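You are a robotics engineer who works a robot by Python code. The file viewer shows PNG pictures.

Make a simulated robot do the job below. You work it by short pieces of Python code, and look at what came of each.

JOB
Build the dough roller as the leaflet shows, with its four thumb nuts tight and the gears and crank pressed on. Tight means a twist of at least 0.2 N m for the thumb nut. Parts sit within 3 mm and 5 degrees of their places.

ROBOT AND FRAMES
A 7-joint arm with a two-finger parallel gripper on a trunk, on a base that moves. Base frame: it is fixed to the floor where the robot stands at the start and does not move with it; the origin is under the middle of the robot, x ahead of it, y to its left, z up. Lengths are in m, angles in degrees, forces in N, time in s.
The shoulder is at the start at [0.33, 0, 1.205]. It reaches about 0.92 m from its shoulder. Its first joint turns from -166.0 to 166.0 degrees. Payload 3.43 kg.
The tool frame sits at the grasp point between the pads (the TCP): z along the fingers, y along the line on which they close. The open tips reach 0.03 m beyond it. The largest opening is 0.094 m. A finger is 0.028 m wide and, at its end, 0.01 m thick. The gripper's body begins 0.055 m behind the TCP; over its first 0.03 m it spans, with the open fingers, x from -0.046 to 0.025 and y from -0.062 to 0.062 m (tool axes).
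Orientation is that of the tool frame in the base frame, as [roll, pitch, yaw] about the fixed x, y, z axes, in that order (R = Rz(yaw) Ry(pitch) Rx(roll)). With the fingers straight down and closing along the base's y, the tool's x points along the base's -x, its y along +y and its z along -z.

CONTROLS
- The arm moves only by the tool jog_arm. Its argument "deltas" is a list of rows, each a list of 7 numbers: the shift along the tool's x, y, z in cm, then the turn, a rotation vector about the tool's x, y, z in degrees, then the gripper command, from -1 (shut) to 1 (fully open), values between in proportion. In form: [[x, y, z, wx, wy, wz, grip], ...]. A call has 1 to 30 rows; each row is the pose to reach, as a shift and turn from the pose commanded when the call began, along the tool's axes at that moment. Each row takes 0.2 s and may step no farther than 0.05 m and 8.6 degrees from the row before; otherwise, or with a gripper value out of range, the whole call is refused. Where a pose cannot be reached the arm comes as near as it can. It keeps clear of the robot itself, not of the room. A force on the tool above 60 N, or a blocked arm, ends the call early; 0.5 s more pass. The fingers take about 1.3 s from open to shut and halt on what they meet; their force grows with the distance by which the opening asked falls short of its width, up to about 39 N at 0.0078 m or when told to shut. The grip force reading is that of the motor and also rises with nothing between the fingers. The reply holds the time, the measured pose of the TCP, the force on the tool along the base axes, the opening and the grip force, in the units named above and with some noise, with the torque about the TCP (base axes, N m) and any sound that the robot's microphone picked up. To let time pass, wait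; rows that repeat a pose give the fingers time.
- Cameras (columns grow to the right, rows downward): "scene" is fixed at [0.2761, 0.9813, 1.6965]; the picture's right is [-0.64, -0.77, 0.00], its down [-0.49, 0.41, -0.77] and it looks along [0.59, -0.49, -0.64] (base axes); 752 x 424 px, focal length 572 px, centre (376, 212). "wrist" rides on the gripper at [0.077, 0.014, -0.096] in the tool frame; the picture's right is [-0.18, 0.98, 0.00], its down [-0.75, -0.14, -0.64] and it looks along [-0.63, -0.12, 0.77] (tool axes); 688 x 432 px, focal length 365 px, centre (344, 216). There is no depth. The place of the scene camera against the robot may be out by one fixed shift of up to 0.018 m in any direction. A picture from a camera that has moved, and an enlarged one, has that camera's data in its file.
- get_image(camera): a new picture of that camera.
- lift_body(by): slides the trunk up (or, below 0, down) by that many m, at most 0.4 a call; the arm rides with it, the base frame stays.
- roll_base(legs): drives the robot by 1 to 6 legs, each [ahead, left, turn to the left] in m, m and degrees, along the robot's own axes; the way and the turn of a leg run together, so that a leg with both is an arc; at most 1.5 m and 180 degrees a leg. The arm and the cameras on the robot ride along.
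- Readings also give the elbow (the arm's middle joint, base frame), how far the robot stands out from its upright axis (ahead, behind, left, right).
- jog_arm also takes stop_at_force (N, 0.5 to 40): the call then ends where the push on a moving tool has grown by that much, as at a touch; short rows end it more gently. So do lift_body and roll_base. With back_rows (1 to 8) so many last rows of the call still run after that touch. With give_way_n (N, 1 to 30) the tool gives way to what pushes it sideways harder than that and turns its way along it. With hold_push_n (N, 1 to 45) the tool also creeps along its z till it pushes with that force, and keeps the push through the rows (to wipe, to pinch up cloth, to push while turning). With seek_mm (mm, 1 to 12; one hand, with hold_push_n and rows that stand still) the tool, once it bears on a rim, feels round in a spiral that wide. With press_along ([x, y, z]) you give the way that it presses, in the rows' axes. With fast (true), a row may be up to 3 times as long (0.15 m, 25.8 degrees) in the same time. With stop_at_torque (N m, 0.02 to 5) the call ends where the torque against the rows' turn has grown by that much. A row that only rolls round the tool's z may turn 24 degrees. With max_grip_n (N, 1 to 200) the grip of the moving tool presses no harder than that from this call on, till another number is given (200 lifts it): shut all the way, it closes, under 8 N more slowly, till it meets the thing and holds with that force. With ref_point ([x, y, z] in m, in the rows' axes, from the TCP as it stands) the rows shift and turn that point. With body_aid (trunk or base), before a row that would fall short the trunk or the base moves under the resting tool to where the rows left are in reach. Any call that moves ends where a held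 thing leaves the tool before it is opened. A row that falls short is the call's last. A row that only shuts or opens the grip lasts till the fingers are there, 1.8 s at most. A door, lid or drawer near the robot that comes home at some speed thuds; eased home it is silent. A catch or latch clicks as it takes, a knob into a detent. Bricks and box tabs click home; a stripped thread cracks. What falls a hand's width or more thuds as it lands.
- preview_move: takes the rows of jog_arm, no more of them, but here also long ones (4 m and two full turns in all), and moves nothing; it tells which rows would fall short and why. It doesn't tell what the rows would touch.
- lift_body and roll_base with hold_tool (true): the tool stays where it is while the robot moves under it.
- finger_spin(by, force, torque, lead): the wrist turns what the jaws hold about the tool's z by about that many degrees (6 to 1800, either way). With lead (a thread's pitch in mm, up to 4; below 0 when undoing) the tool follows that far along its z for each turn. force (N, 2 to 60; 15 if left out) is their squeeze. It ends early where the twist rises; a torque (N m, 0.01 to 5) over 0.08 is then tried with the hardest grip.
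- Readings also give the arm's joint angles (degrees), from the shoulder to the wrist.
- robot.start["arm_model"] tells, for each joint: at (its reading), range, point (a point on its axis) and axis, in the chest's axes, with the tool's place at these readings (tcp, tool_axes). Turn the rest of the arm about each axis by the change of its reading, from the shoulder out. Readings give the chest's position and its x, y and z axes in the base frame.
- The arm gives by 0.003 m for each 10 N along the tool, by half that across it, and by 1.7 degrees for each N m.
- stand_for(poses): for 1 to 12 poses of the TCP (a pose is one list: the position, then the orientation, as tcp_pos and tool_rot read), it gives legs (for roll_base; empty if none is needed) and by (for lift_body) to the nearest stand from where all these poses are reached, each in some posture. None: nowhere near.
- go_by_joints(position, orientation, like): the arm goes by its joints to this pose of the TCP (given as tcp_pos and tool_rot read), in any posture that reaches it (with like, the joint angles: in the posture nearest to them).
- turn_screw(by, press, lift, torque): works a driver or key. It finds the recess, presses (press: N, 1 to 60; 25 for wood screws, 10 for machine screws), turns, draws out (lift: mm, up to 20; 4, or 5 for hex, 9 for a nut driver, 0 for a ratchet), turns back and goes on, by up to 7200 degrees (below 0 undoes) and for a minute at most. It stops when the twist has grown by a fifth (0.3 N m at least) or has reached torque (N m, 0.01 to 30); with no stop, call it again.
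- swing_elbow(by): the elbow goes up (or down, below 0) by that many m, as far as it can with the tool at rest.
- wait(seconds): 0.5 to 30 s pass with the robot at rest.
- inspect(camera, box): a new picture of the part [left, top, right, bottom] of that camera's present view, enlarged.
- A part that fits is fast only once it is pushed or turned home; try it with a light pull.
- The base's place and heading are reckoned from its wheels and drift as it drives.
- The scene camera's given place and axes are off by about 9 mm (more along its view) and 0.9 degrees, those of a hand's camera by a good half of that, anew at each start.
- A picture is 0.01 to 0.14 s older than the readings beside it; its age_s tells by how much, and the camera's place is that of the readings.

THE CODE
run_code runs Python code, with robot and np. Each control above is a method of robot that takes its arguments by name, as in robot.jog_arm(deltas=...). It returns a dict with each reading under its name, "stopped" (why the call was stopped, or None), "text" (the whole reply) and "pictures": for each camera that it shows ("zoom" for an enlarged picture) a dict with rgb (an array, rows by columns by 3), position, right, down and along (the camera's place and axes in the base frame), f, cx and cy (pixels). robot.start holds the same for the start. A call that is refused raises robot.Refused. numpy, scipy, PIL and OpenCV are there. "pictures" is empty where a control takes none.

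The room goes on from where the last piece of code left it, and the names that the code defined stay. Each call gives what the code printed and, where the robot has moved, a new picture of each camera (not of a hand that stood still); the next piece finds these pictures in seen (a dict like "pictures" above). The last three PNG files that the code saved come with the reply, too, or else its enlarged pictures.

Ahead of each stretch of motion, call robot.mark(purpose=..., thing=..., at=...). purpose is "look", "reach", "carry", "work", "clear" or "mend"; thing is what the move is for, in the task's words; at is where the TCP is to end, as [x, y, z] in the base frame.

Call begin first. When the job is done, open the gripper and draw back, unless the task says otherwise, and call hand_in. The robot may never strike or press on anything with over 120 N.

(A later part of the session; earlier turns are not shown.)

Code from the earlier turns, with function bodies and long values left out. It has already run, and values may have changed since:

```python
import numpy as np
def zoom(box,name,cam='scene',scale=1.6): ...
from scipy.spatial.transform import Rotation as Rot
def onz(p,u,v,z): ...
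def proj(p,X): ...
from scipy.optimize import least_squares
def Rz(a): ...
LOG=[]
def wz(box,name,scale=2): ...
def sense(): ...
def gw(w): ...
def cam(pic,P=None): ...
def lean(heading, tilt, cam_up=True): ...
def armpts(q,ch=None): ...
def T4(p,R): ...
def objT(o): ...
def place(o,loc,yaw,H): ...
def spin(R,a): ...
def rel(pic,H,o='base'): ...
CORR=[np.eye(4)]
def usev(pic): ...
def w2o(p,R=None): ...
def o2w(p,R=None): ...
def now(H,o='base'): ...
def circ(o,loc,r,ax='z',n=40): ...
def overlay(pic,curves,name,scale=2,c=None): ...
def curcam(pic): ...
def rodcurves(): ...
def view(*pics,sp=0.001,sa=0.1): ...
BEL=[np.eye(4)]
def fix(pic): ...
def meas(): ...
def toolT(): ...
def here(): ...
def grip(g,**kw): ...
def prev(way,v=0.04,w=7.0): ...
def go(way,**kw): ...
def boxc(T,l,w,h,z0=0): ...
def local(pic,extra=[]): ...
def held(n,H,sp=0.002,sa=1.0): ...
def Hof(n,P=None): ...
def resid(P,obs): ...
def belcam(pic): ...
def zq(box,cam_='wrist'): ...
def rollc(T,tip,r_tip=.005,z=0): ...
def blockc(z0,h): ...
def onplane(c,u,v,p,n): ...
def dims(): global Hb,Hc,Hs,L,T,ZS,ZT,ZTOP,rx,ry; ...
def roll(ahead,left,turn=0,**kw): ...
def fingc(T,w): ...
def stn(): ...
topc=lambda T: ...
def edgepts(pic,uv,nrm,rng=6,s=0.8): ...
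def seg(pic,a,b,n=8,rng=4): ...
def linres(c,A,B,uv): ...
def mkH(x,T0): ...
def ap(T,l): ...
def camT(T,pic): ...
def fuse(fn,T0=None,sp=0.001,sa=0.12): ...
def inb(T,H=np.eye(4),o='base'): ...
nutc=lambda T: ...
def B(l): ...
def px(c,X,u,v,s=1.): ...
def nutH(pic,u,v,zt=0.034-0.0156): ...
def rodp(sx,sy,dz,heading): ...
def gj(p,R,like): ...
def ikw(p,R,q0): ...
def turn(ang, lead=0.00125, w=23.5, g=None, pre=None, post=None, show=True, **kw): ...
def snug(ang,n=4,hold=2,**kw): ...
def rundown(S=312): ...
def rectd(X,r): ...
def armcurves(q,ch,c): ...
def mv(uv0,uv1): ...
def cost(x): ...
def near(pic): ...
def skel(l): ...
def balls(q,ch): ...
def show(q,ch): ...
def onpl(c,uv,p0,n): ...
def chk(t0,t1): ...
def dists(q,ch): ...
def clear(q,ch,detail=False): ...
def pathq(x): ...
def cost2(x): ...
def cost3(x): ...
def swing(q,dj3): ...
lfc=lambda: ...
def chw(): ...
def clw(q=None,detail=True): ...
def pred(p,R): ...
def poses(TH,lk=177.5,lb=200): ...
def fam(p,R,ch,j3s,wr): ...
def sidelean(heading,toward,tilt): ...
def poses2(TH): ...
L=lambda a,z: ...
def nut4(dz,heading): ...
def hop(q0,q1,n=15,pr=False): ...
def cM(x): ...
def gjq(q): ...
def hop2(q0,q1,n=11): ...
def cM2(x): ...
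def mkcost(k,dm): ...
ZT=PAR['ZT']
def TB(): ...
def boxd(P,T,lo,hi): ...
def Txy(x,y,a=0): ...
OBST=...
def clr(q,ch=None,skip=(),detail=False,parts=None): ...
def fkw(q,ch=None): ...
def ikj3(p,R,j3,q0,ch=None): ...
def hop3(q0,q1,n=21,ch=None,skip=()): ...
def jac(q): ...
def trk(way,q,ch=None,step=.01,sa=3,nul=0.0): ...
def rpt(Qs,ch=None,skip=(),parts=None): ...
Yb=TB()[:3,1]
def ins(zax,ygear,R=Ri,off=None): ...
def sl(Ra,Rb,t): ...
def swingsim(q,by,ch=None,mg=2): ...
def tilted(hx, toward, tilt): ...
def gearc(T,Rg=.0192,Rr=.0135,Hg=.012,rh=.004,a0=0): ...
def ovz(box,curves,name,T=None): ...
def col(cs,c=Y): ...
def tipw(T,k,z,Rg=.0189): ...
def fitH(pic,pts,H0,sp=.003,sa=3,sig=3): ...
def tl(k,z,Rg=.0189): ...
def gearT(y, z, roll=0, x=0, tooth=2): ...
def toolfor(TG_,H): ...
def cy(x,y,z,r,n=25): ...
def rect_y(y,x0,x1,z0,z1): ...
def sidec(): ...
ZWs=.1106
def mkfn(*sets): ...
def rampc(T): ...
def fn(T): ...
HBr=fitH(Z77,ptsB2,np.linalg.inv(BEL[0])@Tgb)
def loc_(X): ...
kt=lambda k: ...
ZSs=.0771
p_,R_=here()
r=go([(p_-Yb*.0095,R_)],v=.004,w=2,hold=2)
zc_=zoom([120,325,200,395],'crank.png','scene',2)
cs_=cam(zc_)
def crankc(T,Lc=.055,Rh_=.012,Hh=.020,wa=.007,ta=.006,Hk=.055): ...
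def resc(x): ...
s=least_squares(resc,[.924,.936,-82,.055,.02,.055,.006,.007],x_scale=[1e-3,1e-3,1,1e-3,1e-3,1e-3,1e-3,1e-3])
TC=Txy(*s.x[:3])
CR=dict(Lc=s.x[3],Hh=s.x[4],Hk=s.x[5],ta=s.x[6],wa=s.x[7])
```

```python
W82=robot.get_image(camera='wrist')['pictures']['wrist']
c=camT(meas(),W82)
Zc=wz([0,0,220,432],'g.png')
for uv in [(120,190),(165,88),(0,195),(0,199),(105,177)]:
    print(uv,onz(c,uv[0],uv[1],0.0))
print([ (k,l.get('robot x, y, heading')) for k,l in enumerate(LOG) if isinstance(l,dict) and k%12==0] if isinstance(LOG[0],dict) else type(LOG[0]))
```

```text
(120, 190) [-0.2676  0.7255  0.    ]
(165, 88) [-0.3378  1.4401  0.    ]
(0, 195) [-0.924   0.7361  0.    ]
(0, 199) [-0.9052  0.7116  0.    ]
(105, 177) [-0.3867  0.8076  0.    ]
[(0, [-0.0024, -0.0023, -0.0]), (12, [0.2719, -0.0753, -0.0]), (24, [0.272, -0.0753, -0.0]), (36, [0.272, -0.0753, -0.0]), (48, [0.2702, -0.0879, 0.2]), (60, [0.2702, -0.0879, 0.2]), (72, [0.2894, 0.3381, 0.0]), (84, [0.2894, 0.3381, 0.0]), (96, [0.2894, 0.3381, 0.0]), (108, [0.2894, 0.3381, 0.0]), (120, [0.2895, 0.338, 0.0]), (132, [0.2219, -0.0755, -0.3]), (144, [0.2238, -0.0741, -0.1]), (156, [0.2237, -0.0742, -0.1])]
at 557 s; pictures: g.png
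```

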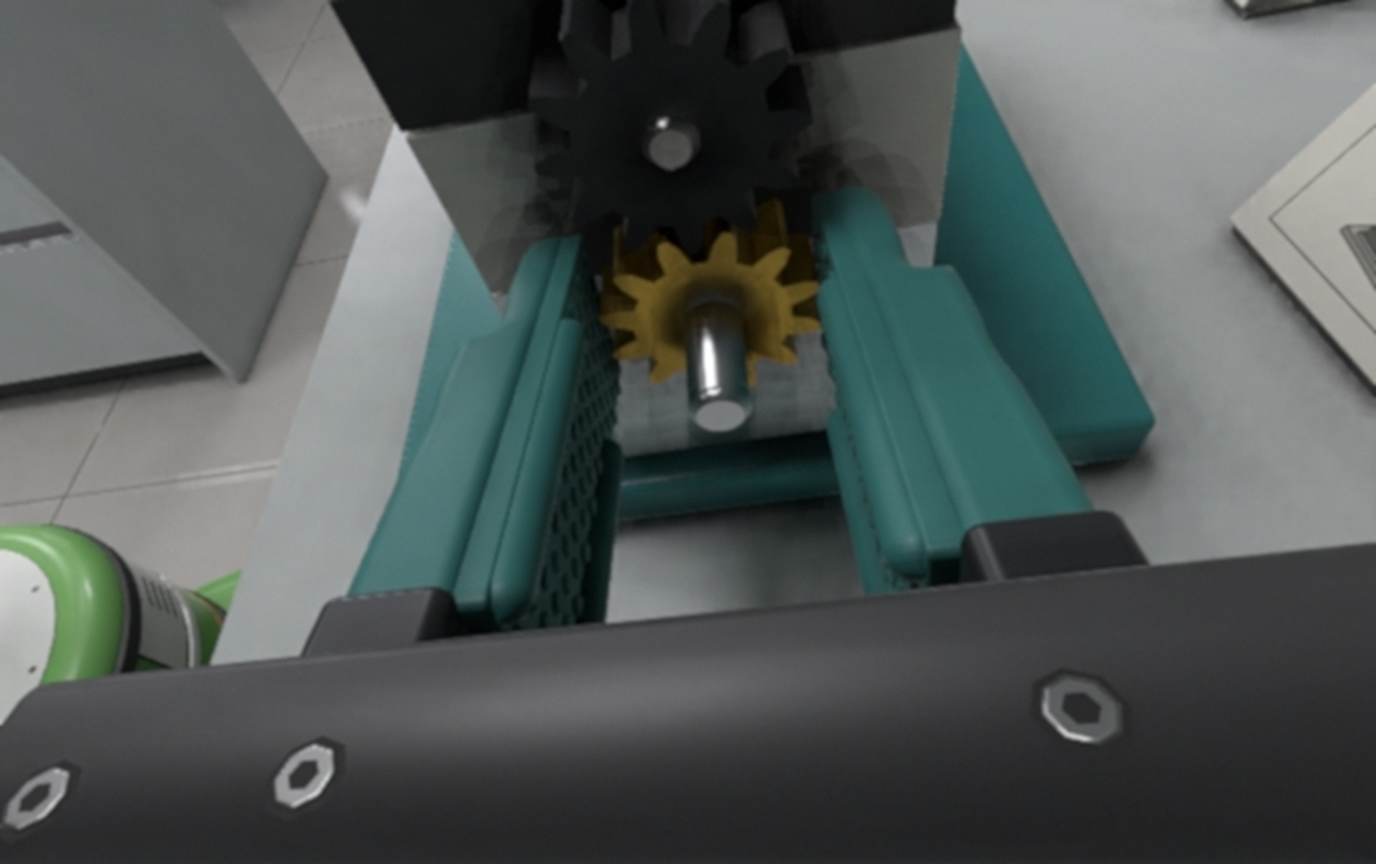

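```python
qn=np.array(r['joint angles']); p0_,R0_=here(); ch0=chw()
OBST['crank']=(TC,[.045,-.01,0],[.065,.01,.057])
OBST['board']=(Txy(.9195,.8444,7),[-.20,-.29,0],[0,0,.07])
def crankT(y,z=None,roll=0,x=0):
    z=ZSs if z is None else z
    ez=-Yb; dn=np.array([0,0,-1.]); R=np.c_[dn,np.cross(ez,dn),ez]@Rot.from_euler('z',roll,degrees=True).as_matrix()
    T=np.eye(4); T[:3,:3]=R; T[:3,3]=B([x,y,z]); return T
hub=TC[:3,3]
for dy in (.52,.62,.72):
  for h,tilt in ((118,18),(128,20),(138,22)):
    sh=np.array([.066,dy,0]); ch1=ch0+sh
    Rc_=lean(h,tilt,False); pc_=hub+[0,0,.0075]-Rc_[:,2]*.03; pc_=pc_+Rc_[:,0]*((hub+[0,0,.013]-pc_)@Rc_[:,0])
    ride=(pc_-sh+[0,0,.18],Rc_)
    way=[(p0_-Yb*.035+[0,0,.005],R0_),(B([0,-.175,.21]),sl(R0_,Rc_,.1)),(B([0.0,-.02,.245]),sl(R0_,Rc_,.42)),(B([-.0,.17,.23]),sl(R0_,Rc_,.8)),ride]
    Q=trk(way,qn); Q2=trk([(pc_-Rc_[:,2]*.06,Rc_),(pc_,Rc_)],Q[-1],ch1)
    print(dy,h,rpt(Q[4:])); print('      pick',rpt(Q2,ch1))
    Hc_=np.linalg.inv(T4(pc_,Rc_))@TC
    ch2=np.array([.50,-.08,1.40]); pI3,RI3=toolfor(crankT(-.1085),Hc_); hv=toolfor(crankT(-.135),Hc_)
    Q3=trk([(pc_+[0,0,.19],Rc_)],Q2[-1],ch1)
    Q4=trk([(B([-.02,.17,.25]),sl(Rc_,RI3,.2)),(B([0,-.02,.29]),sl(Rc_,RI3,.62)),(B([0,-.2,.25]),sl(Rc_,RI3,.95)),(hv[0]-Yb*.02+[0,0,.04],RI3),hv,(pI3,RI3)],Q3[-1],ch2)
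    print('      lift',rpt(Q3,ch1)[:90]); print('      ins ',rpt(Q4,ch2))
```

```text
0.52 118 end [-31, 79, -96, 78, 77, -100, 172] el [0.84 0.14 1.32] margin -4(J7@64/76) arm ('cradle', (0.036, 'j7'))@0 hand ('cradle', (0.027, 'box'))@0 lf 0.13
      pick end [-41, 65, -103, 52, 71, -82, 163] el [0.84 0.69 1.23] margin 0(J7@0/20) arm ('crank', (0.09, 'j7'))@18 hand ('crank', (0.059, 'box'))@18 lf 0.33
      lift end [-30, 79, -95, 79, 78, -101, 172] el [0.91 0.66 1.33] margin -0(J7@19/20) arm ('crank'
      ins  end [64, 43, -78, 69, 116, -85, 63] el [ 0.65 -0.3   1.14] margin -3(J7@8/87) arm ('cradle', (0.035, 'j7'))@84 hand ('cradle', (0.02, 'box'))@84 lf 0.14
0.52 128 end [-31, 78, -97, 80, 74, -101, 164] el [0.84 0.14 1.32] margin 3(J7@64/76) arm ('cradle', (0.036, 'j7'))@0 hand ('cradle', (0.027, 'box'))@0 lf 0.13
      pick end [-41, 65, -104, 55, 67, -83, 157] el [0.84 0.69 1.23] margin 8(J7@0/21) arm ('crank', (0.081, 'j7'))@20 hand ('crank', (0.05, 'box'))@20 lf 0.34
      lift end [-31, 79, -96, 81, 75, -102, 164] el [0.91 0.66 1.32] margin 8(J7@19/20) arm ('crank',
      ins  end [68, 43, -82, 74, 116, -81, 55] el [ 0.63 -0.3   1.13] margin 5(J7@8/87) arm ('cradle', (0.036, 'j7'))@84 hand ('cradle', (0.021, 'box'))@84 lf 0.15
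0.52 138 end [-30, 78, -98, 83, 71, -101, 157] el [0.84 0.14 1.32] margin 11(J7@64/76) arm ('cradle', (0.036, 'j7'))@0 hand ('cradle', (0.027, 'box'))@0 lf 0.13
      pick end [-40, 64, -106, 59, 63, -83, 151] el [0.85 0.68 1.23] margin 14(J6@0/21) arm ('crank', (0.08, 'j7'))@20 hand ('crank', (0.051, 'box'))@20 lf 0.34
      lift end [-30, 79, -97, 84, 71, -102, 157] el [0.91 0.66 1.32] margin 13(J6@19/20) arm ('crank'
      ins  end [72, 43, -85, 77, 117, -76, 46] el [ 0.61 -0.31  1.13] margin 12(J7@8/87) arm ('cradle', (0.034, 'j7'))@84 hand ('cradle', (0.022, 'box'))@84 lf 0.15
0.62 118 end [-14, 77, -98, 103, 76, -103, 180] el [0.89 0.04 1.31] margin -8(J7@66/67) arm ('cradle', (0.036, 'j7'))@0 hand ('cradle', (0.027, 'box'))@0 lf 0.13
      pick end [-19, 64, -110, 83, 63, -87, 174] el [0.92 0.68 1.22] margin -8(J7@0/20) arm ('crank', (0.09, 'j7'))@18 hand ('crank', (0.059, 'box'))@18 lf 0.30
      lift end [-14, 78, -97, 103, 77, -104, 180] el [0.96 0.66 1.32] margin -8(J7@19/20) arm ('crank
      ins  end [64, 44, -78, 69, 116, -85, 63] el [ 0.65 -0.3   1.14] margin -8(J7@0/79) arm ('cradle', (0.035, 'j7'))@76 hand ('cradle', (0.02, 'box'))@76 lf 0.14
0.62 128 end [-14, 77, -100, 104, 73, -104, 172] el [0.89 0.05 1.31] margin -0(J7@66/67) arm ('cradle', (0.036, 'j7'))@0 hand ('cradle', (0.027, 'box'))@0 lf 0.13
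      pick end [-19, 64, -112, 85, 60, -88, 167] el [0.91 0.68 1.22] margin -0(J7@0/21) arm ('crank', (0.081, 'j7'))@20 hand ('crank', (0.05, 'box'))@20 lf 0.30
      lift end [-14, 78, -99, 105, 74, -105, 172] el [0.96 0.67 1.32] margin -0(J7@19/20) arm ('crank
      ins  end [68, 43, -82, 74, 116, -81, 55] el [ 0.63 -0.3   1.13] margin -0(J7@0/79) arm ('cradle', (0.036, 'j7'))@76 hand ('cradle', (0.021, 'box'))@76 lf 0.15
0.62 138 end [-14, 77, -101, 107, 69, -105, 165] el [0.89 0.05 1.31] margin 7(J7@66/67) arm ('cradle', (0.036, 'j7'))@0 hand ('cradle', (0.027, 'box'))@0 lf 0.13
      pick end [-19, 64, -114, 87, 55, -88, 161] el [0.91 0.68 1.22] margin 7(J7@0/21) arm ('crank', (0.08, 'j7'))@20 hand ('crank', (0.051, 'box'))@20 lf 0.30
      lift end [-14, 78, -100, 107, 70, -106, 165] el [0.96 0.67 1.31] margin 7(J7@19/20) arm ('crank
      ins  end [72, 43, -85, 77, 117, -76, 46] el [ 0.61 -0.31  1.13] margin 7(J7@0/79) arm ('cradle', (0.034, 'j7'))@76 hand ('cradle', (0.022, 'box'))@76 lf 0.15
0.72 118 end [2, 77, -102, 121, 74, -104, 183] el [ 0.91 -0.05  1.31] margin -11(J7@58/59) arm ('cradle', (0.036, 'j7'))@0 hand ('cradle', (0.027, 'box'))@0 lf 0.13
      pick end [-2, 64, -119, 102, 56, -89, 178] el [0.94 0.68 1.22] margin -11(J7@0/20) arm ('crank', (0.09, 'j7'))@18 hand ('crank', (0.059, 'box'))@18 lf 0.28
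      lift end [2, 78, -101, 122, 75, -105, 184] el [0.98 0.67 1.31] margin -12(J7@19/20) arm ('crank
      ins  end [64, 44, -78, 69, 116, -85, 63] el [ 0.65 -0.3   1.14] margin -12(J7@0/72) arm ('cradle', (0.035, 'j7'))@68 hand ('cradle', (0.016, 'box'))@68 lf 0.14
0.72 128 end [1, 77, -104, 123, 70, -106, 176] el [ 0.91 -0.05  1.31] margin -4(J7@59/60) arm ('cradle', (0.036, 'j7'))@0 hand ('cradle', (0.027, 'box'))@0 lf 0.13
      pick end [-2, 64, -120, 103, 53, -90, 172] el [0.94 0.69 1.22] margin -4(J7@0/21) arm ('crank', (0.081, 'j7'))@20 hand ('crank', (0.05, 'box'))@20 lf 0.28
      lift end [1, 78, -103, 123, 71, -106, 176] el [0.98 0.67 1.31] margin -4(J7@19/20) arm ('crank'
      ins  end [68, 43, -82, 74, 116, -81, 55] el [ 0.63 -0.3   1.13] margin -4(J7@0/73) arm ('cradle', (0.036, 'j7'))@70 hand ('cradle', (0.021, 'box'))@70 lf 0.15
0.72 138 end [1, 77, -105, 125, 66, -107, 168] el [ 0.91 -0.05  1.3 ] margin 4(J7@59/60) arm ('cradle', (0.036, 'j7'))@0 hand ('cradle', (0.027, 'box'))@0 lf 0.13
      pick end [-2, 64, -122, 105, 49, -90, 165] el [0.94 0.69 1.22] margin 4(J7@5/21) arm ('crank', (0.08, 'j7'))@20 hand ('crank', (0.051, 'box'))@20 lf 0.28
      lift end [1, 78, -104, 125, 67, -107, 168] el [0.98 0.67 1.31] margin 4(J7@19/20) arm ('crank',
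      ins  end [72, 43, -85, 77, 117, -76, 46] el [ 0.61 -0.31  1.13] margin 4(J7@0/73) arm ('cradle', (0.034, 'j7'))@70 hand ('cradle', (0.022, 'box'))@70 lf 0.15
at 557 s; pictures: none, as the robot has not moved
```

```python
sh=np.array([.066,.54,0])
Rc_=lean(138,22,False); pc_=hub+[0,0,.0078]-Rc_[:,2]*.03; pc_=pc_+Rc_[:,0]*((hub+[0,0,.0135]-pc_)@Rc_[:,0])
ride=(pc_-sh+[0,0,.175],Rc_); print(pc_,ride[0])
robot.mark(purpose='clear',thing='brass gear',at=(p0_-Yb*.035).tolist())
r=grip(gw(.05))
W83=robot.get_image(camera='wrist')['pictures']['wrist']; Z83=wz([250,10,470,230],'g0.png')
BEL[0]=meas(); p0_,R0_=here()
way=[(p0_-Yb*.035+[0,0,.008],R0_),(B([0,-.175,.21]),sl(R0_,Rc_,.1)),(B([0.0,-.02,.25]),sl(R0_,Rc_,.42)),(B([-.0,.17,.235]),sl(R0_,Rc_,.8)),ride]
Q=trk(way,np.array(r['joint angles'])); print(rpt(Q[4:]),min(clr(q,parts=('fing',)) for q in Q[8:]))
print('ride clearance',min(clr(Q[-1],chw()+sh*t) for t in np.linspace(0,1,30)))
prev(way)
```

```text
[0.9204 0.9425 0.898 ] [0.8544 0.4025 1.073 ]
t 559.0 p [0.9656, -0.1036, 0.947] rot [-178.8, -75.3, 96.5] F [-0.8, -0.1, -0.5] T [0.03, 0.02, 0.02] w 0.0506 gf 0.1 q [69.9, 42.5, -86.1, 77.1, 118.2, -88.0, 83.8] elb [0.672, -0.3035, 1.1265]
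['mean force: [-0.28, -0.09, 0.98]', "joints allow a turn about the tool's z of: [110.0, -260.0]"]
  cam-tool [ 0.9658 -0.1049  0.9472] [-179.1   -75.2    96.93] err mm [ 0.8  1.8 -1. ] deg [0.13 0.21 0.09]
end [-27, 78, -99, 88, 70, -101, 159] el [0.86 0.12 1.31] margin 10(J7@64/74) arm ('cradle', (0.037, 'j7'))@0 hand ('cradle', (0.029, 'box'))@0 lf 0.13 0.04
ride clearance 0.057
[ -28.   79. -100.   88.   71. -101.  159.] {'sh': array([ 0.55, -0.08,  1.4 ]), 'el': array([0.86, 0.12, 1.32]), 'f0': array([0.84, 0.23, 1.29]), 'f6': array([0.74, 0.43, 1.26]), 'wr': array([0.79, 0.46, 1.26]), 'tcp': array([0.85, 0.41, 1.07])}
every row is in reach
at 559 s; pictures: scene, wrist, g0.png
```

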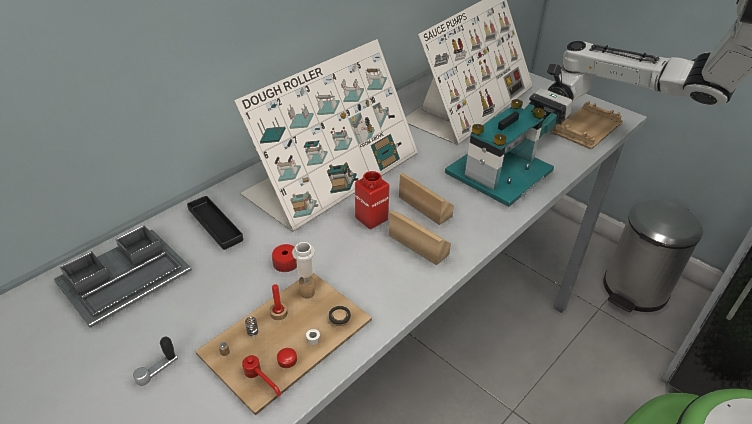

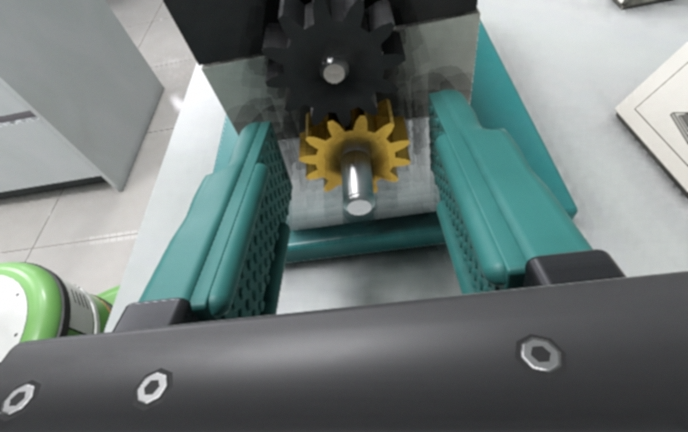

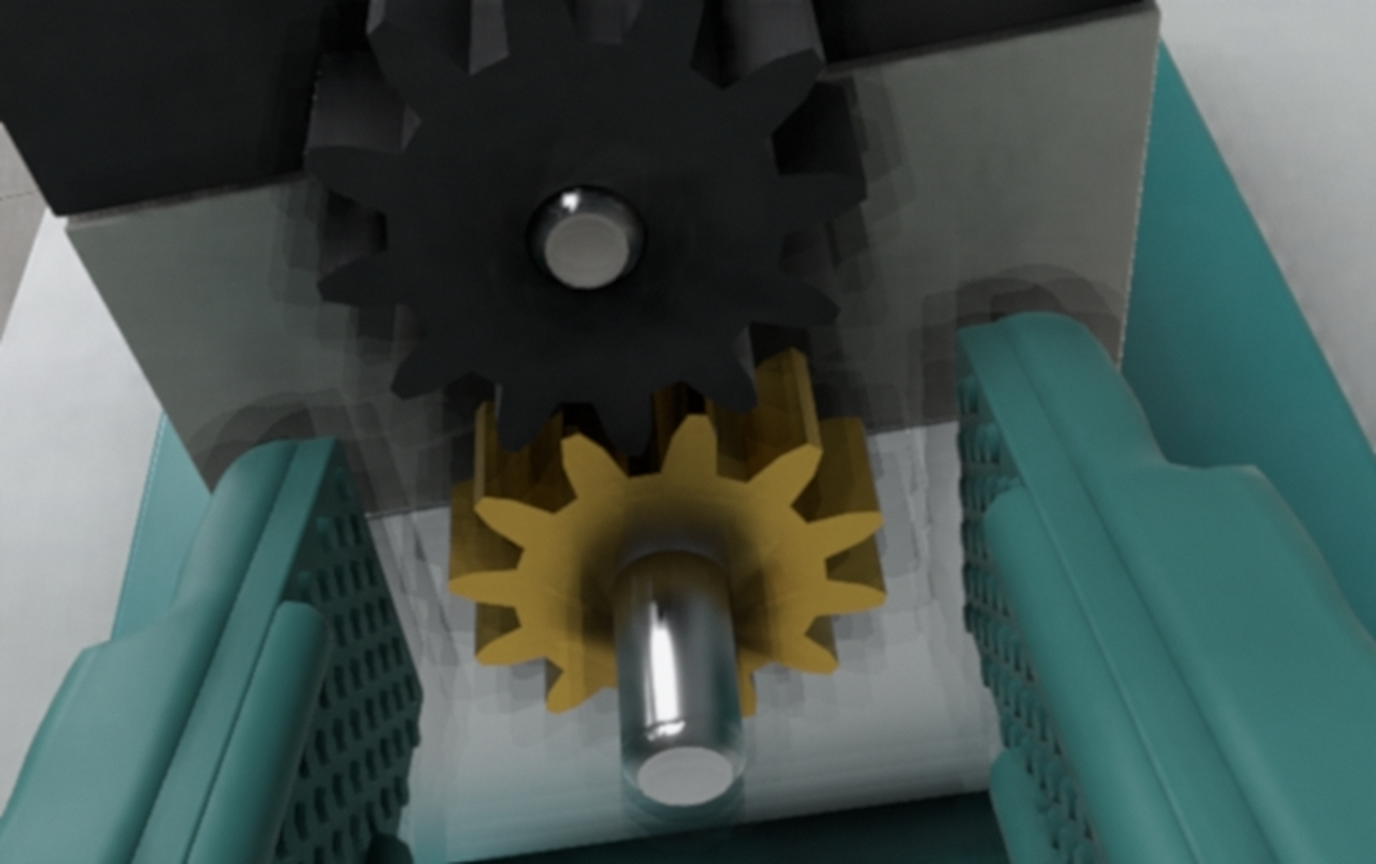

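```python
d83={'cBL':(54,213),'sTL':(66,227),'sTR':(1161,12),kt(5):(320,292),kt(6):(397,393),kt(10):(838,312),kt(11):(866,189),kt(0):(819,55),kt(4):(305,159),kt(7):(513,449),(0,-.1048,ZWs):(587,250)}
T=fuse(mkfn((Z83,d83,4),(W83,{(.094,-.0997,.0182):(1156,423)},3)),sp=.003,sa=.3)
HB2=fitH(Z83,[(tl(2,.012),698,415),(tl(1,.012),815,447),(tl(0,.012),881,517),(tl(-1,.012),885,598),(tl(-2,.012),835,668),(tl(3,.012),570,436),(tl(4,.012),478,504),(tl(5,.012),449,585),(tl(6,.012),480,658),(tl(7,.012),552,709),(tl(1,0),798,352)],np.linalg.inv(T)@gearT(-.0925,ZSs,-15),sp=.002,sa=1)
GB=inb(T,HB2); GBr=T@HB2
c=camT(T,Z83)
print('tip',loc_(onpl(c,(685/2,776/2),B([0,0,ZSs]),np.array([0,0,1.]))))
BEL[0]=T
robot.mark(purpose='reach',thing='crank',at=pc_.tolist())
r=go(way,v=.045,w=7.5)
qn=np.array(r['joint angles']); print('ride clearance',min(clr(qn,chw()+sh*t) for t in np.linspace(0,1,30)))
```

```text
fuse [-0.2 -0.1  0.7] [ 0.04 -0.13  0.01] [-0.1  0.5 -0.1 -0.5 -0.2 -0.5  0.2 -0.1  0.1  0.1 -0.3  0.7 -0.1  0.3 -0.1  0.5  0.5 -0.1 -0.4  0.1  0.1 -0.7  0.9 -0.5]
fitH [-0.23  0.53 -1.16] [-0.06  0.11  0.01] [-0.1  0.1 -0.2  0.  -0.1 -0.1 -0.1  0.  -0.1  0.1  0.2  0.2  0.4 -0.4  0.2 -0.1 -0.   0.2  0.1  0.1 -0.2 -0.3]
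in base [  0.5 -93.7  77.2] [ 90.12 -15.    -0.09]
tip [ 0.0005 -0.1256  0.0771]
t 564.2 p [0.8498, 0.4023, 1.0722] rot [180.0, 22.0, 138.4] F [0.3, -0.2, 1.0] T [0.0, -0.03, -0.04] w 0.0506 gf 0.0 q [-27.4, 76.6, -98.2, 88.9, 68.9, -102.4, 159.2] elb [0.8544, 0.1183, 1.3089]
["joints allow a turn about the tool's z of: [20.0, -330.0]"]
  cam-tool [0.8509 0.4024 1.0712] [-179.89   22.02  138.53] err mm [-0.3 -3.2 -2.9] deg [-0.07  0.09 -0.06]
ride clearance 0.055
at 564 s; pictures: scene, wrist
```

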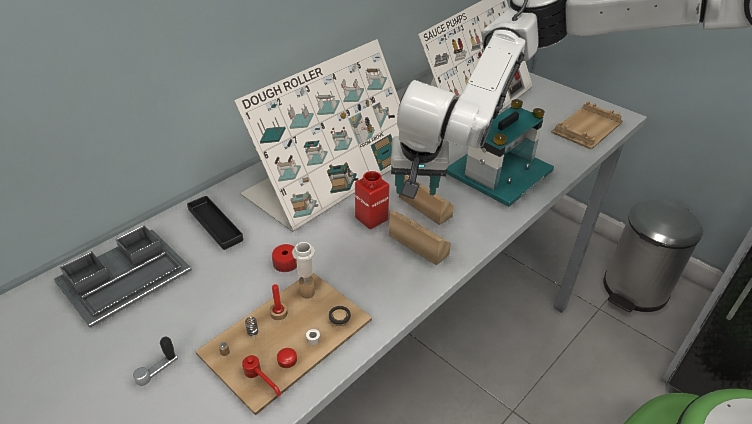

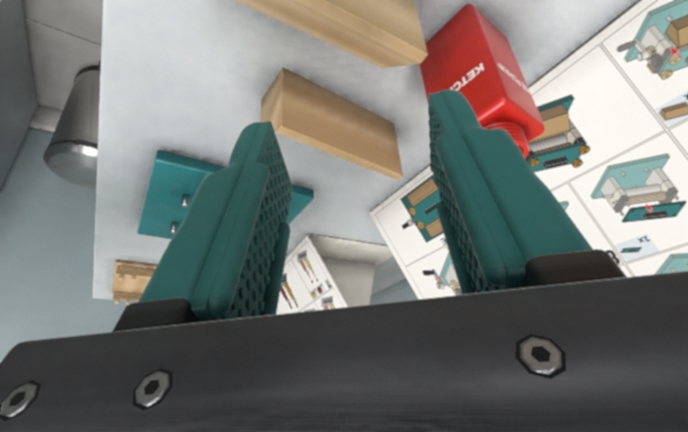

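```python
def drive(ahead,left):
    C0=CORR[0].copy()
    r=roll(ahead,left); CORR[0]=C0; sense(); BEL[0]=meas(); return r
r=drive(.066,.54)
print(r['text']); print(here()[0])
```

```text
t 568.0 p [0.9113, 0.9553, 1.0718] rot [-180.0, 22.0, 139.3] F [1.0, 1.4, -0.7] T [-0.02, -0.01, -0.01] w 0.0506 gf 0.1 q [-27.3, 76.6, -98.2, 89.1, 68.8, -102.4, 159.3] elb [0.9239, 0.6695, 1.3085]
chest [0.6213, 0.4713, 1.4002] [0.2901, 0.4684, 0.2] [0.706, 0.45, 0.594, 0.339]
time: 568.0
tcp_pos: [0.9113, 0.9553, 1.0718]
tool_rot: [-180.0, 22.0, 139.3]
contact_force: [1.0, 1.4, -0.7]
torque: [-0.02, -0.01, -0.01]
gripper_width: 0.0506
grasp_force: 0.1
joint angles: [-27.3, 76.6, -98.2, 89.1, 68.8, -102.4, 159.3]
elbow: [0.9239, 0.6695, 1.3085]
trunk travel left (down, up): [-0.595, 0.015]
robot x, y, heading: [0.2901, 0.4684, 0.2]
stands out: [0.706, 0.45, 0.594, 0.339]
chest position: [0.6213, 0.4713, 1.4002]
chest axes: [[1.0, 0.0067, -0.0001], [-0.0067, 1.0, -0.0002], [0.0001, 0.0002, 1.0]]
[0.9203 0.9512 1.0708]
at 568 s; pictures: scene, wrist
```

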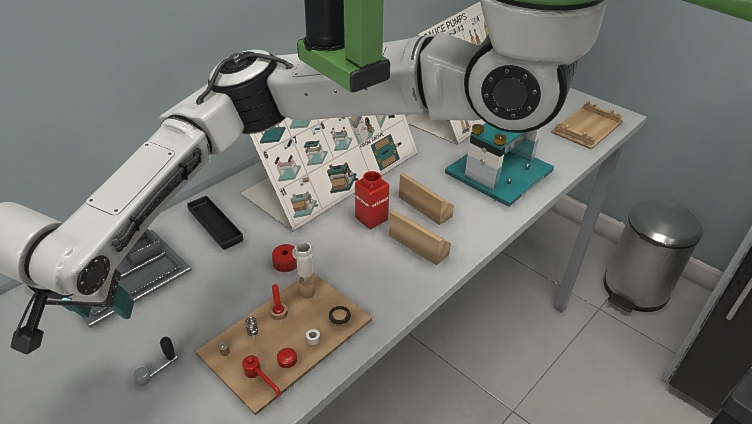

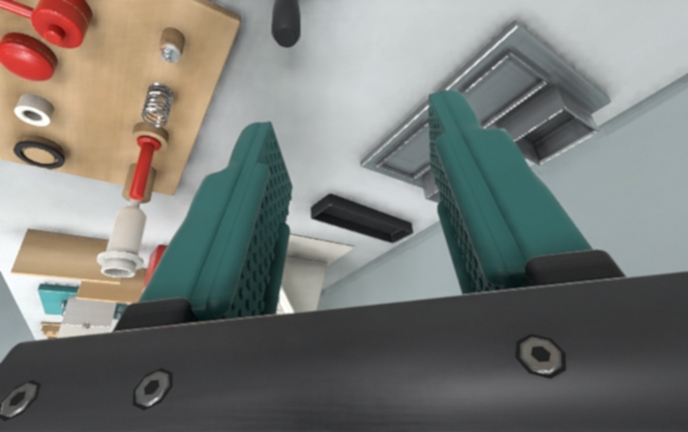

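```python
W84=seen['wrist']; c=belcam(W84)
print(proj(c,ap(TC,[CR['Lc'],0,CR['Hk']])), onz(c,286,34,ZT+CR['Hk'])-ap(TC,[CR['Lc'],0,CR['Hk']]), onz(c,241,19,ZT+.008)-[.9195,.8444,.8696])
overlay(W84,col(crankc(TC,**CR)+rampc(objT('ramp1'))+rampc(objT('ramp2')))+sidec()[-1:],'o.png',c=c)
```

```text
[284.5101  45.3623] [-0.0033  0.0073  0.    ] [-0.0029  0.0069 -0.    ]
at 568 s; pictures: o.png
```

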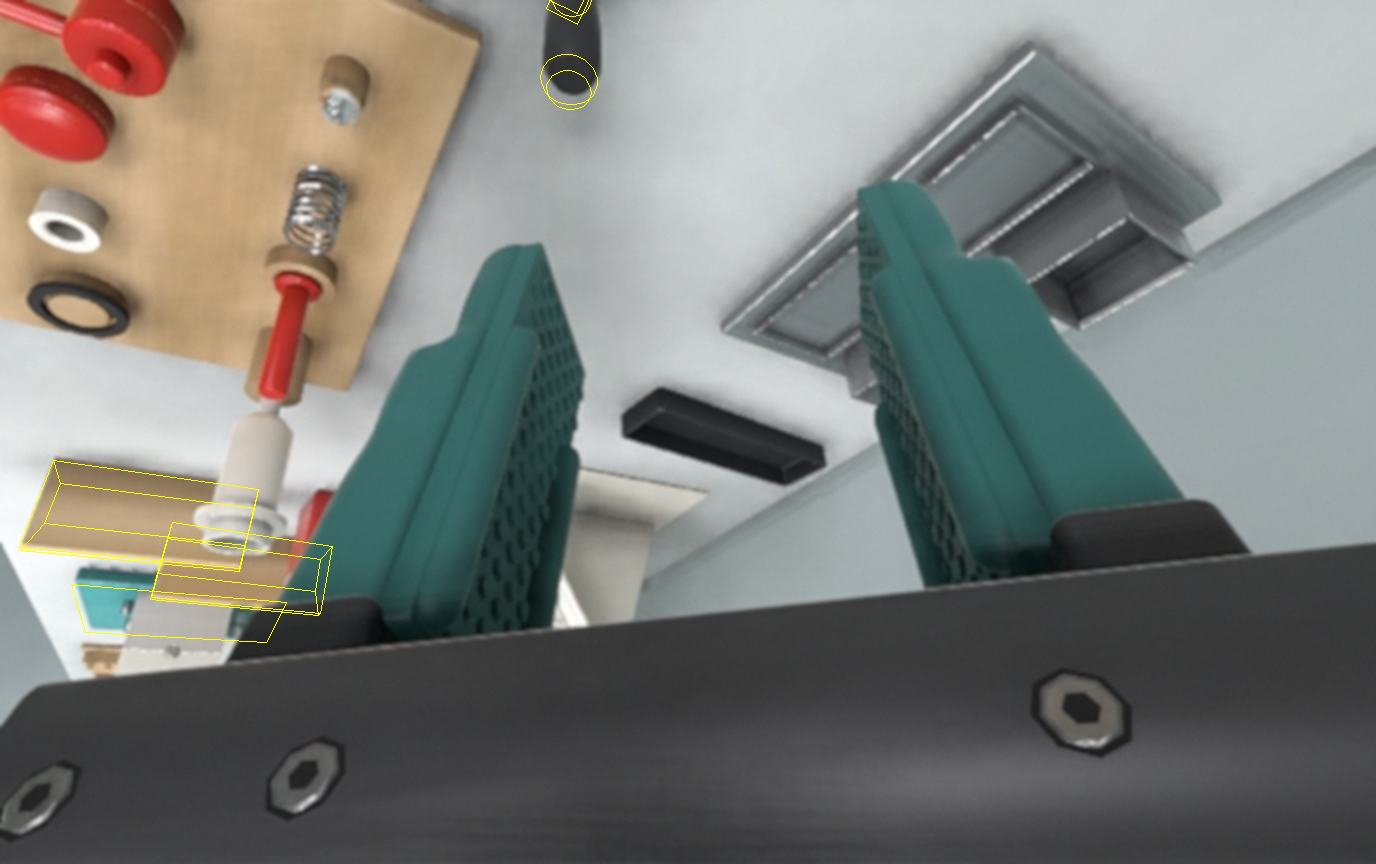

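```python
C_before=CORR[0].copy()
D=np.eye(4); D[:3,3]=[.0025,-.006,.001]; CORR[0]=D@CORR[0]; BEL[0]=meas()
hovC=(pc_-Rc_[:,2]*.04,Rc_)
robot.mark(purpose='reach',thing='crank',at=pc_.tolist())
r=go([(pc_-Rc_[:,2]*.085,Rc_),hovC],v=.035,w=6,hold=2)
W85=robot.get_image(camera='wrist')['pictures']['wrist']; Z85=wz([230,40,440,230],'g0.png')
overlay(Z85,col(crankc(TC,**CR)),'o.png',c=camT(meas(),Z85))
```

```text
t 570.4 p [0.898, 0.9653, 0.936] rot [-179.9, 22.0, 138.8] F [-0.8, -0.1, 0.6] T [-0.03, -0.02, 0.0] w 0.0506 gf 0.1 q [-34.8, 66.4, -104.7, 72.3, 61.7, -90.1, 156.9] elb [0.8751, 0.6948, 1.2435]
['mean force: [0.25, 0.02, 0.16]', "joints allow a turn about the tool's z of: [40.0, -330.0]"]
  cam-tool [0.8995 0.9647 0.9372] [-179.88   22.11  138.56] err mm [1.1 2.6 2.1] deg [-0.13  0.03 -0.03]
at 570 s; pictures: scene, wrist, g0.png, o.png
```

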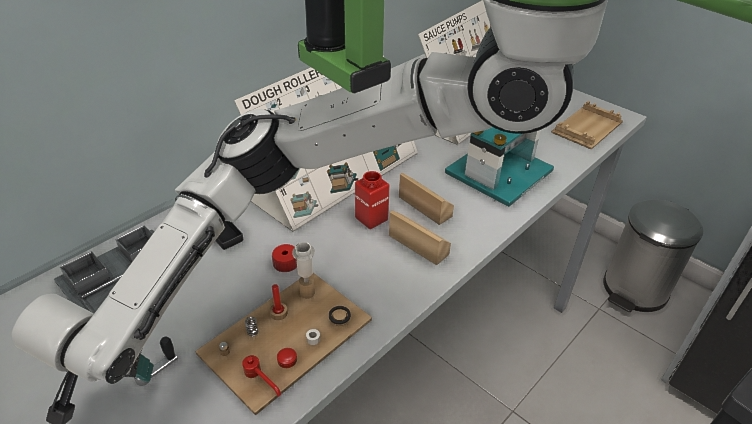

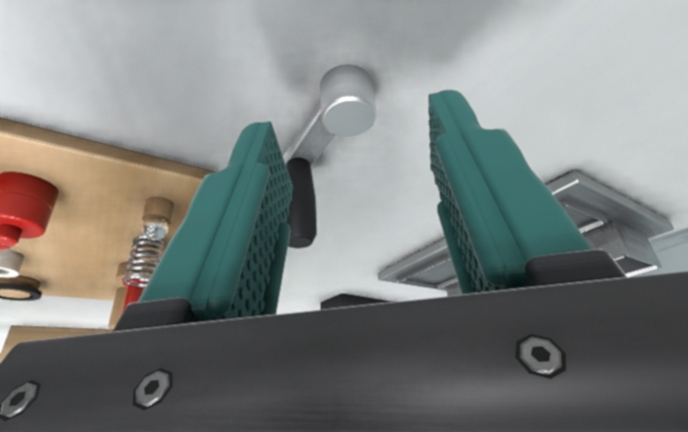

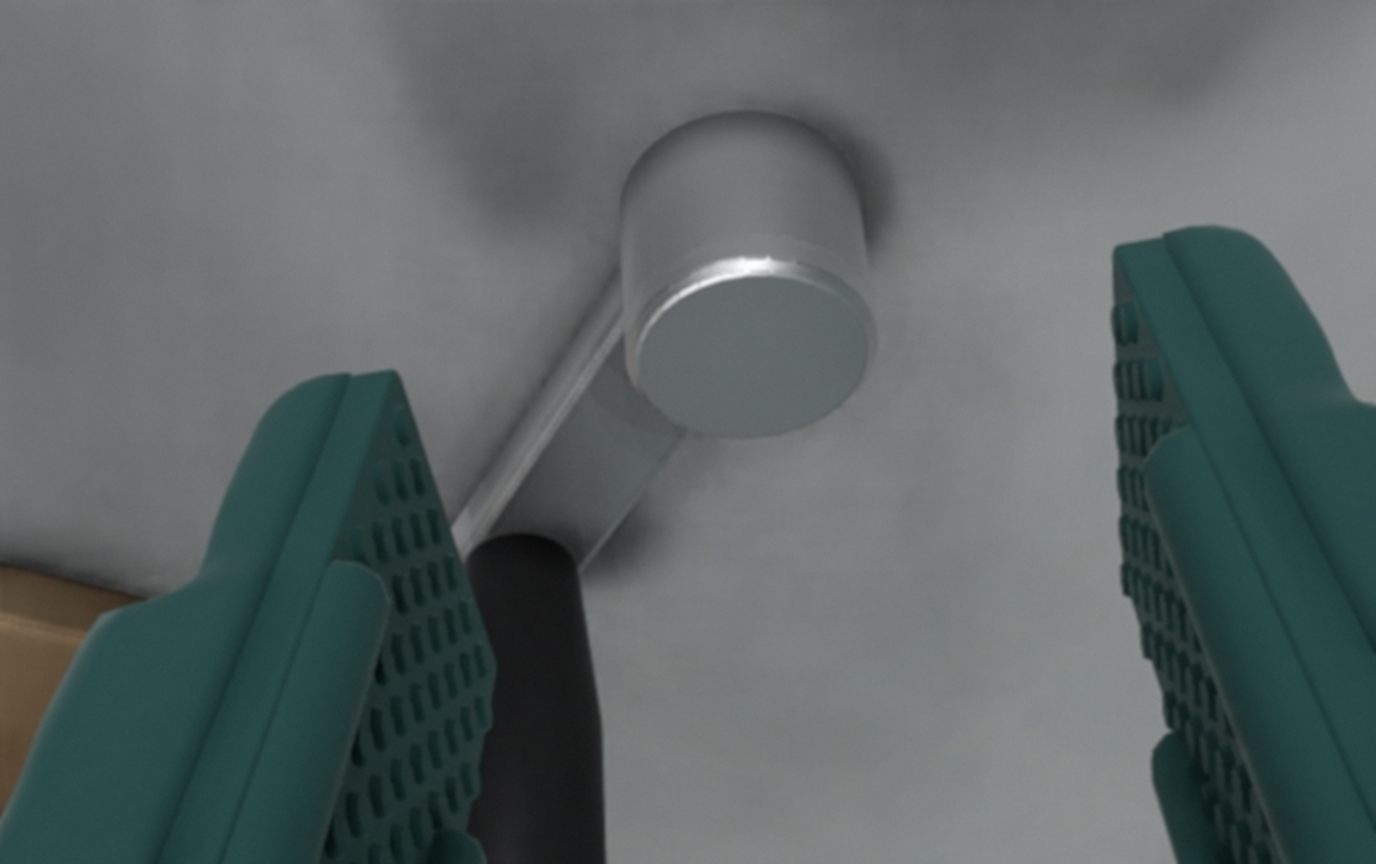

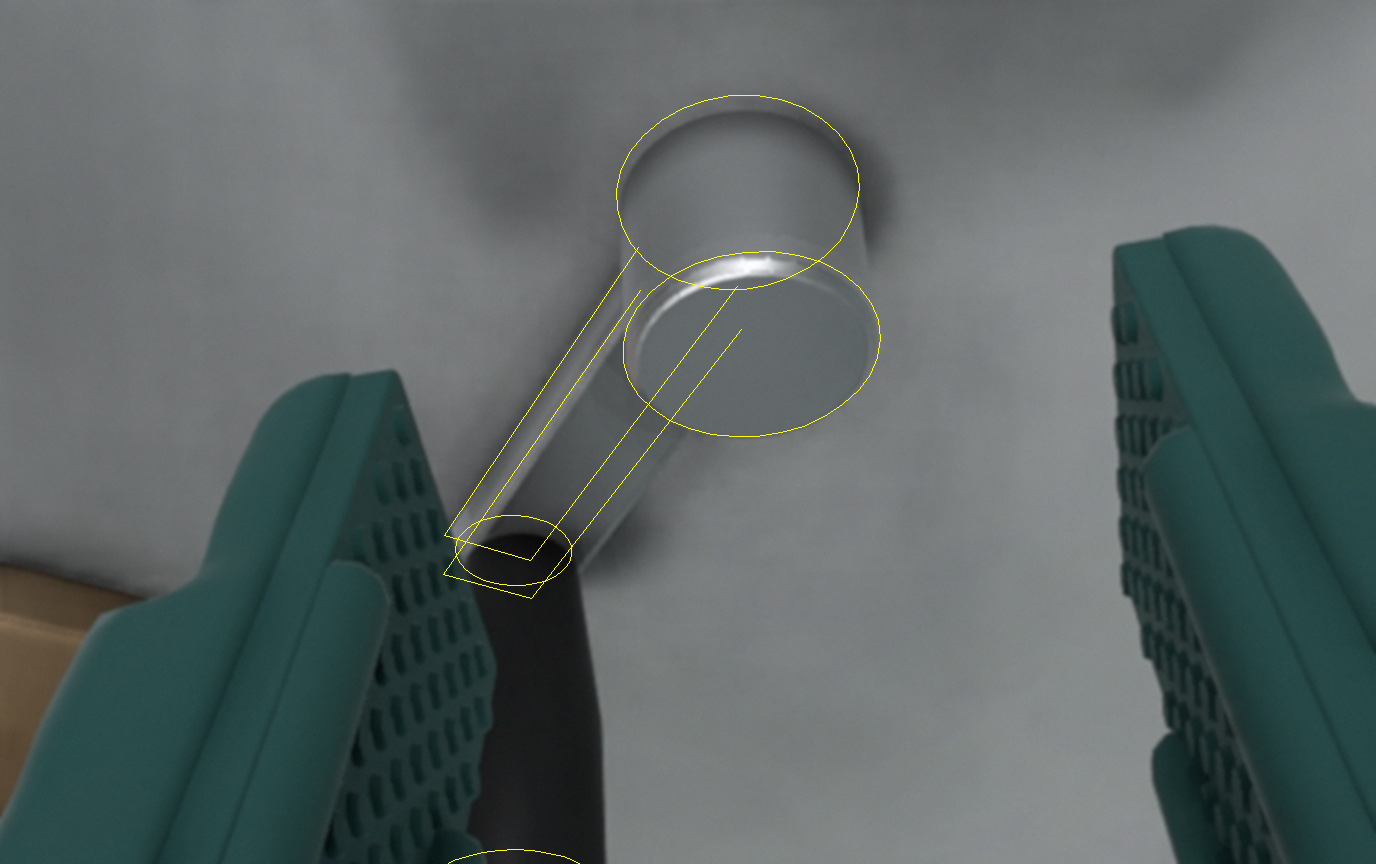

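```python
def cres(c,T,x0,r_,z,uvs,s=2):
    th=np.linspace(0,2*np.pi,721); P=np.c_[x0+r_*np.cos(th),r_*np.sin(th),np.full_like(th,z)]@T[:3,:3].T+T[:3,3]
    U=np.array([proj(c,p) for p in P[::8]])*2
    from scipy.interpolate import CubicSpline
    U[-1]=U[0]; U=CubicSpline(th[::8],U,bc_type='periodic')(th)
    cen=U.mean(0); o=[]
    for uv in np.array(uvs,float):
        i=np.linalg.norm(U[:-1]-uv,axis=1).argmin(); t=U[i+1]-U[i-1 if i else -2]; n=np.array([t[1],-t[0]])/np.linalg.norm(t)
        if n@(U[i]-cen)<0: n=-n
        o.append((uv-U[i])@n/s)
    return np.array(o)
Tm=meas(); c=camT(Tm,Z85); cW=camT(Tm,W85)
def resc(x):
    T=Txy(x[0],x[1],x[2]); T[2,3]+=x[3]
    o=[cres(c,T,0,x[4],.020,[(637,362),(868,345),(753,275),(748,437),(668,300),(835,293)]),cres(c,T,0,.012,.020-x[5],[(877,335),(626,350)]),cres(c,T,0,.012,x[5],[(745,111),(665,135),(830,140),(624,190)]),
       cres(c,T,x[6],.0068,.006,[(525,534),(575,560),(472,553)],4),px(cW,ap(T,[x[6],0,.056]),601,485,3),[x[3]/.0015,(x[5]-.001)/.0004,(x[6]-.055)/.001]]
    return np.concatenate(o)
s=least_squares(resc,[TC[0,3],TC[1,3],-81.8,0,.011,.001,.055],x_scale=[1e-3,1e-3,1,1e-3,1e-3,1e-3,1e-3],diff_step=None); print(s.x,np.round(s.fun,1))
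TC2=Txy(*s.x[:3]); TC2[2,3]+=s.x[3]; CR.update(Lc=s.x[6],wa=.007); RF,CHF=s.x[4:6]
overlay(Z85,col(crankc(TC2,**CR)),'o.png',c=c)
print(TC2[:3,3]-TC[:3,3])
```

```text
[  0.9286   0.9349 -80.2877  -0.0006   0.0109   0.0005   0.0559] [-0.1  0.2 -1.3 -0.1  1.2 -0.1 -0.8 -0.5  0.5  0.3  0.3 -0.9 -0.5 -0.6 -0.3 -0.5  1.1 -0.4 -1.1  0.9]
[ 0.0013 -0.0014 -0.0006]
at 570 s; pictures: o.png
```

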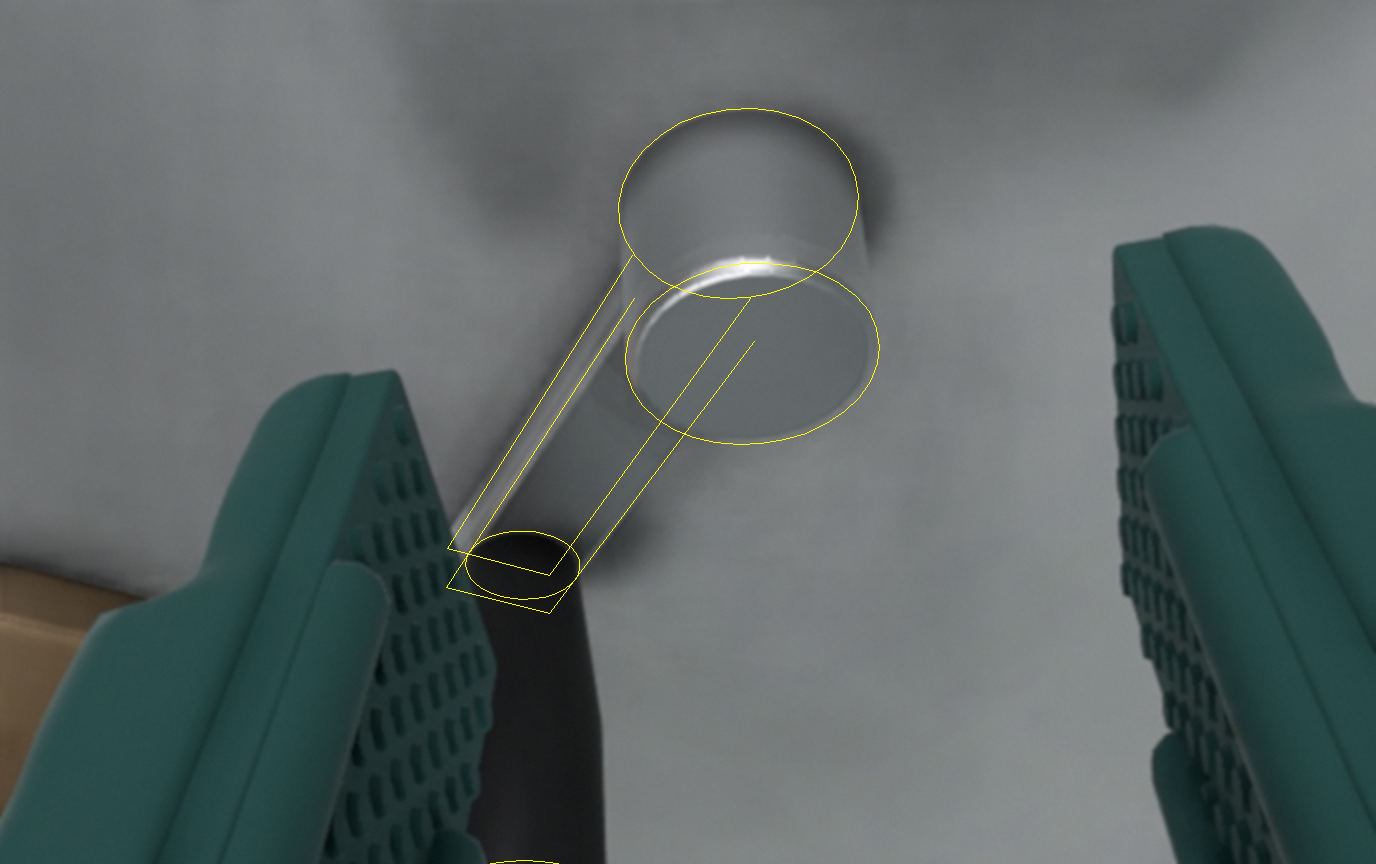

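```python
BEL[0]=Tm
hub2=TC2[:3,3]
pc2=hub2+[0,0,.0085]-Rc_[:,2]*.03; pc2=pc2+Rc_[:,0]*((hub2+[0,0,.014]-pc2)@Rc_[:,0])
r=go([(pc2,Rc_)],v=.012,w=3,hold=1,stop_at_force=8)
Zpre=wz([270,70,440,270],'g0.png'); Tpre=meas()
overlay(Zpre,col(crankc(TC2,**CR)),'o.png',c=belcam(Zpre))
```

```text
t 572.6 p [0.9099, 0.9481, 0.8965] rot [-180.0, 22.0, 138.6] F [-1.0, 0.1, -0.4] T [-0.01, 0.0, -0.04] w 0.0506 gf 0.1 q [-34.0, 63.6, -107.4, 68.8, 59.9, -85.6, 155.5] elb [0.8715, 0.6843, 1.2251]
["joints allow a turn about the tool's z of: [40.0, -330.0]"]
  cam-tool [0.9104 0.9488 0.8981] [-179.9    22.19  138.72] err mm [-0.6 -1.9  0.1] deg [-0.18 -0.05  0.14]
at 573 s; pictures: scene, wrist, g0.png, o.png
```

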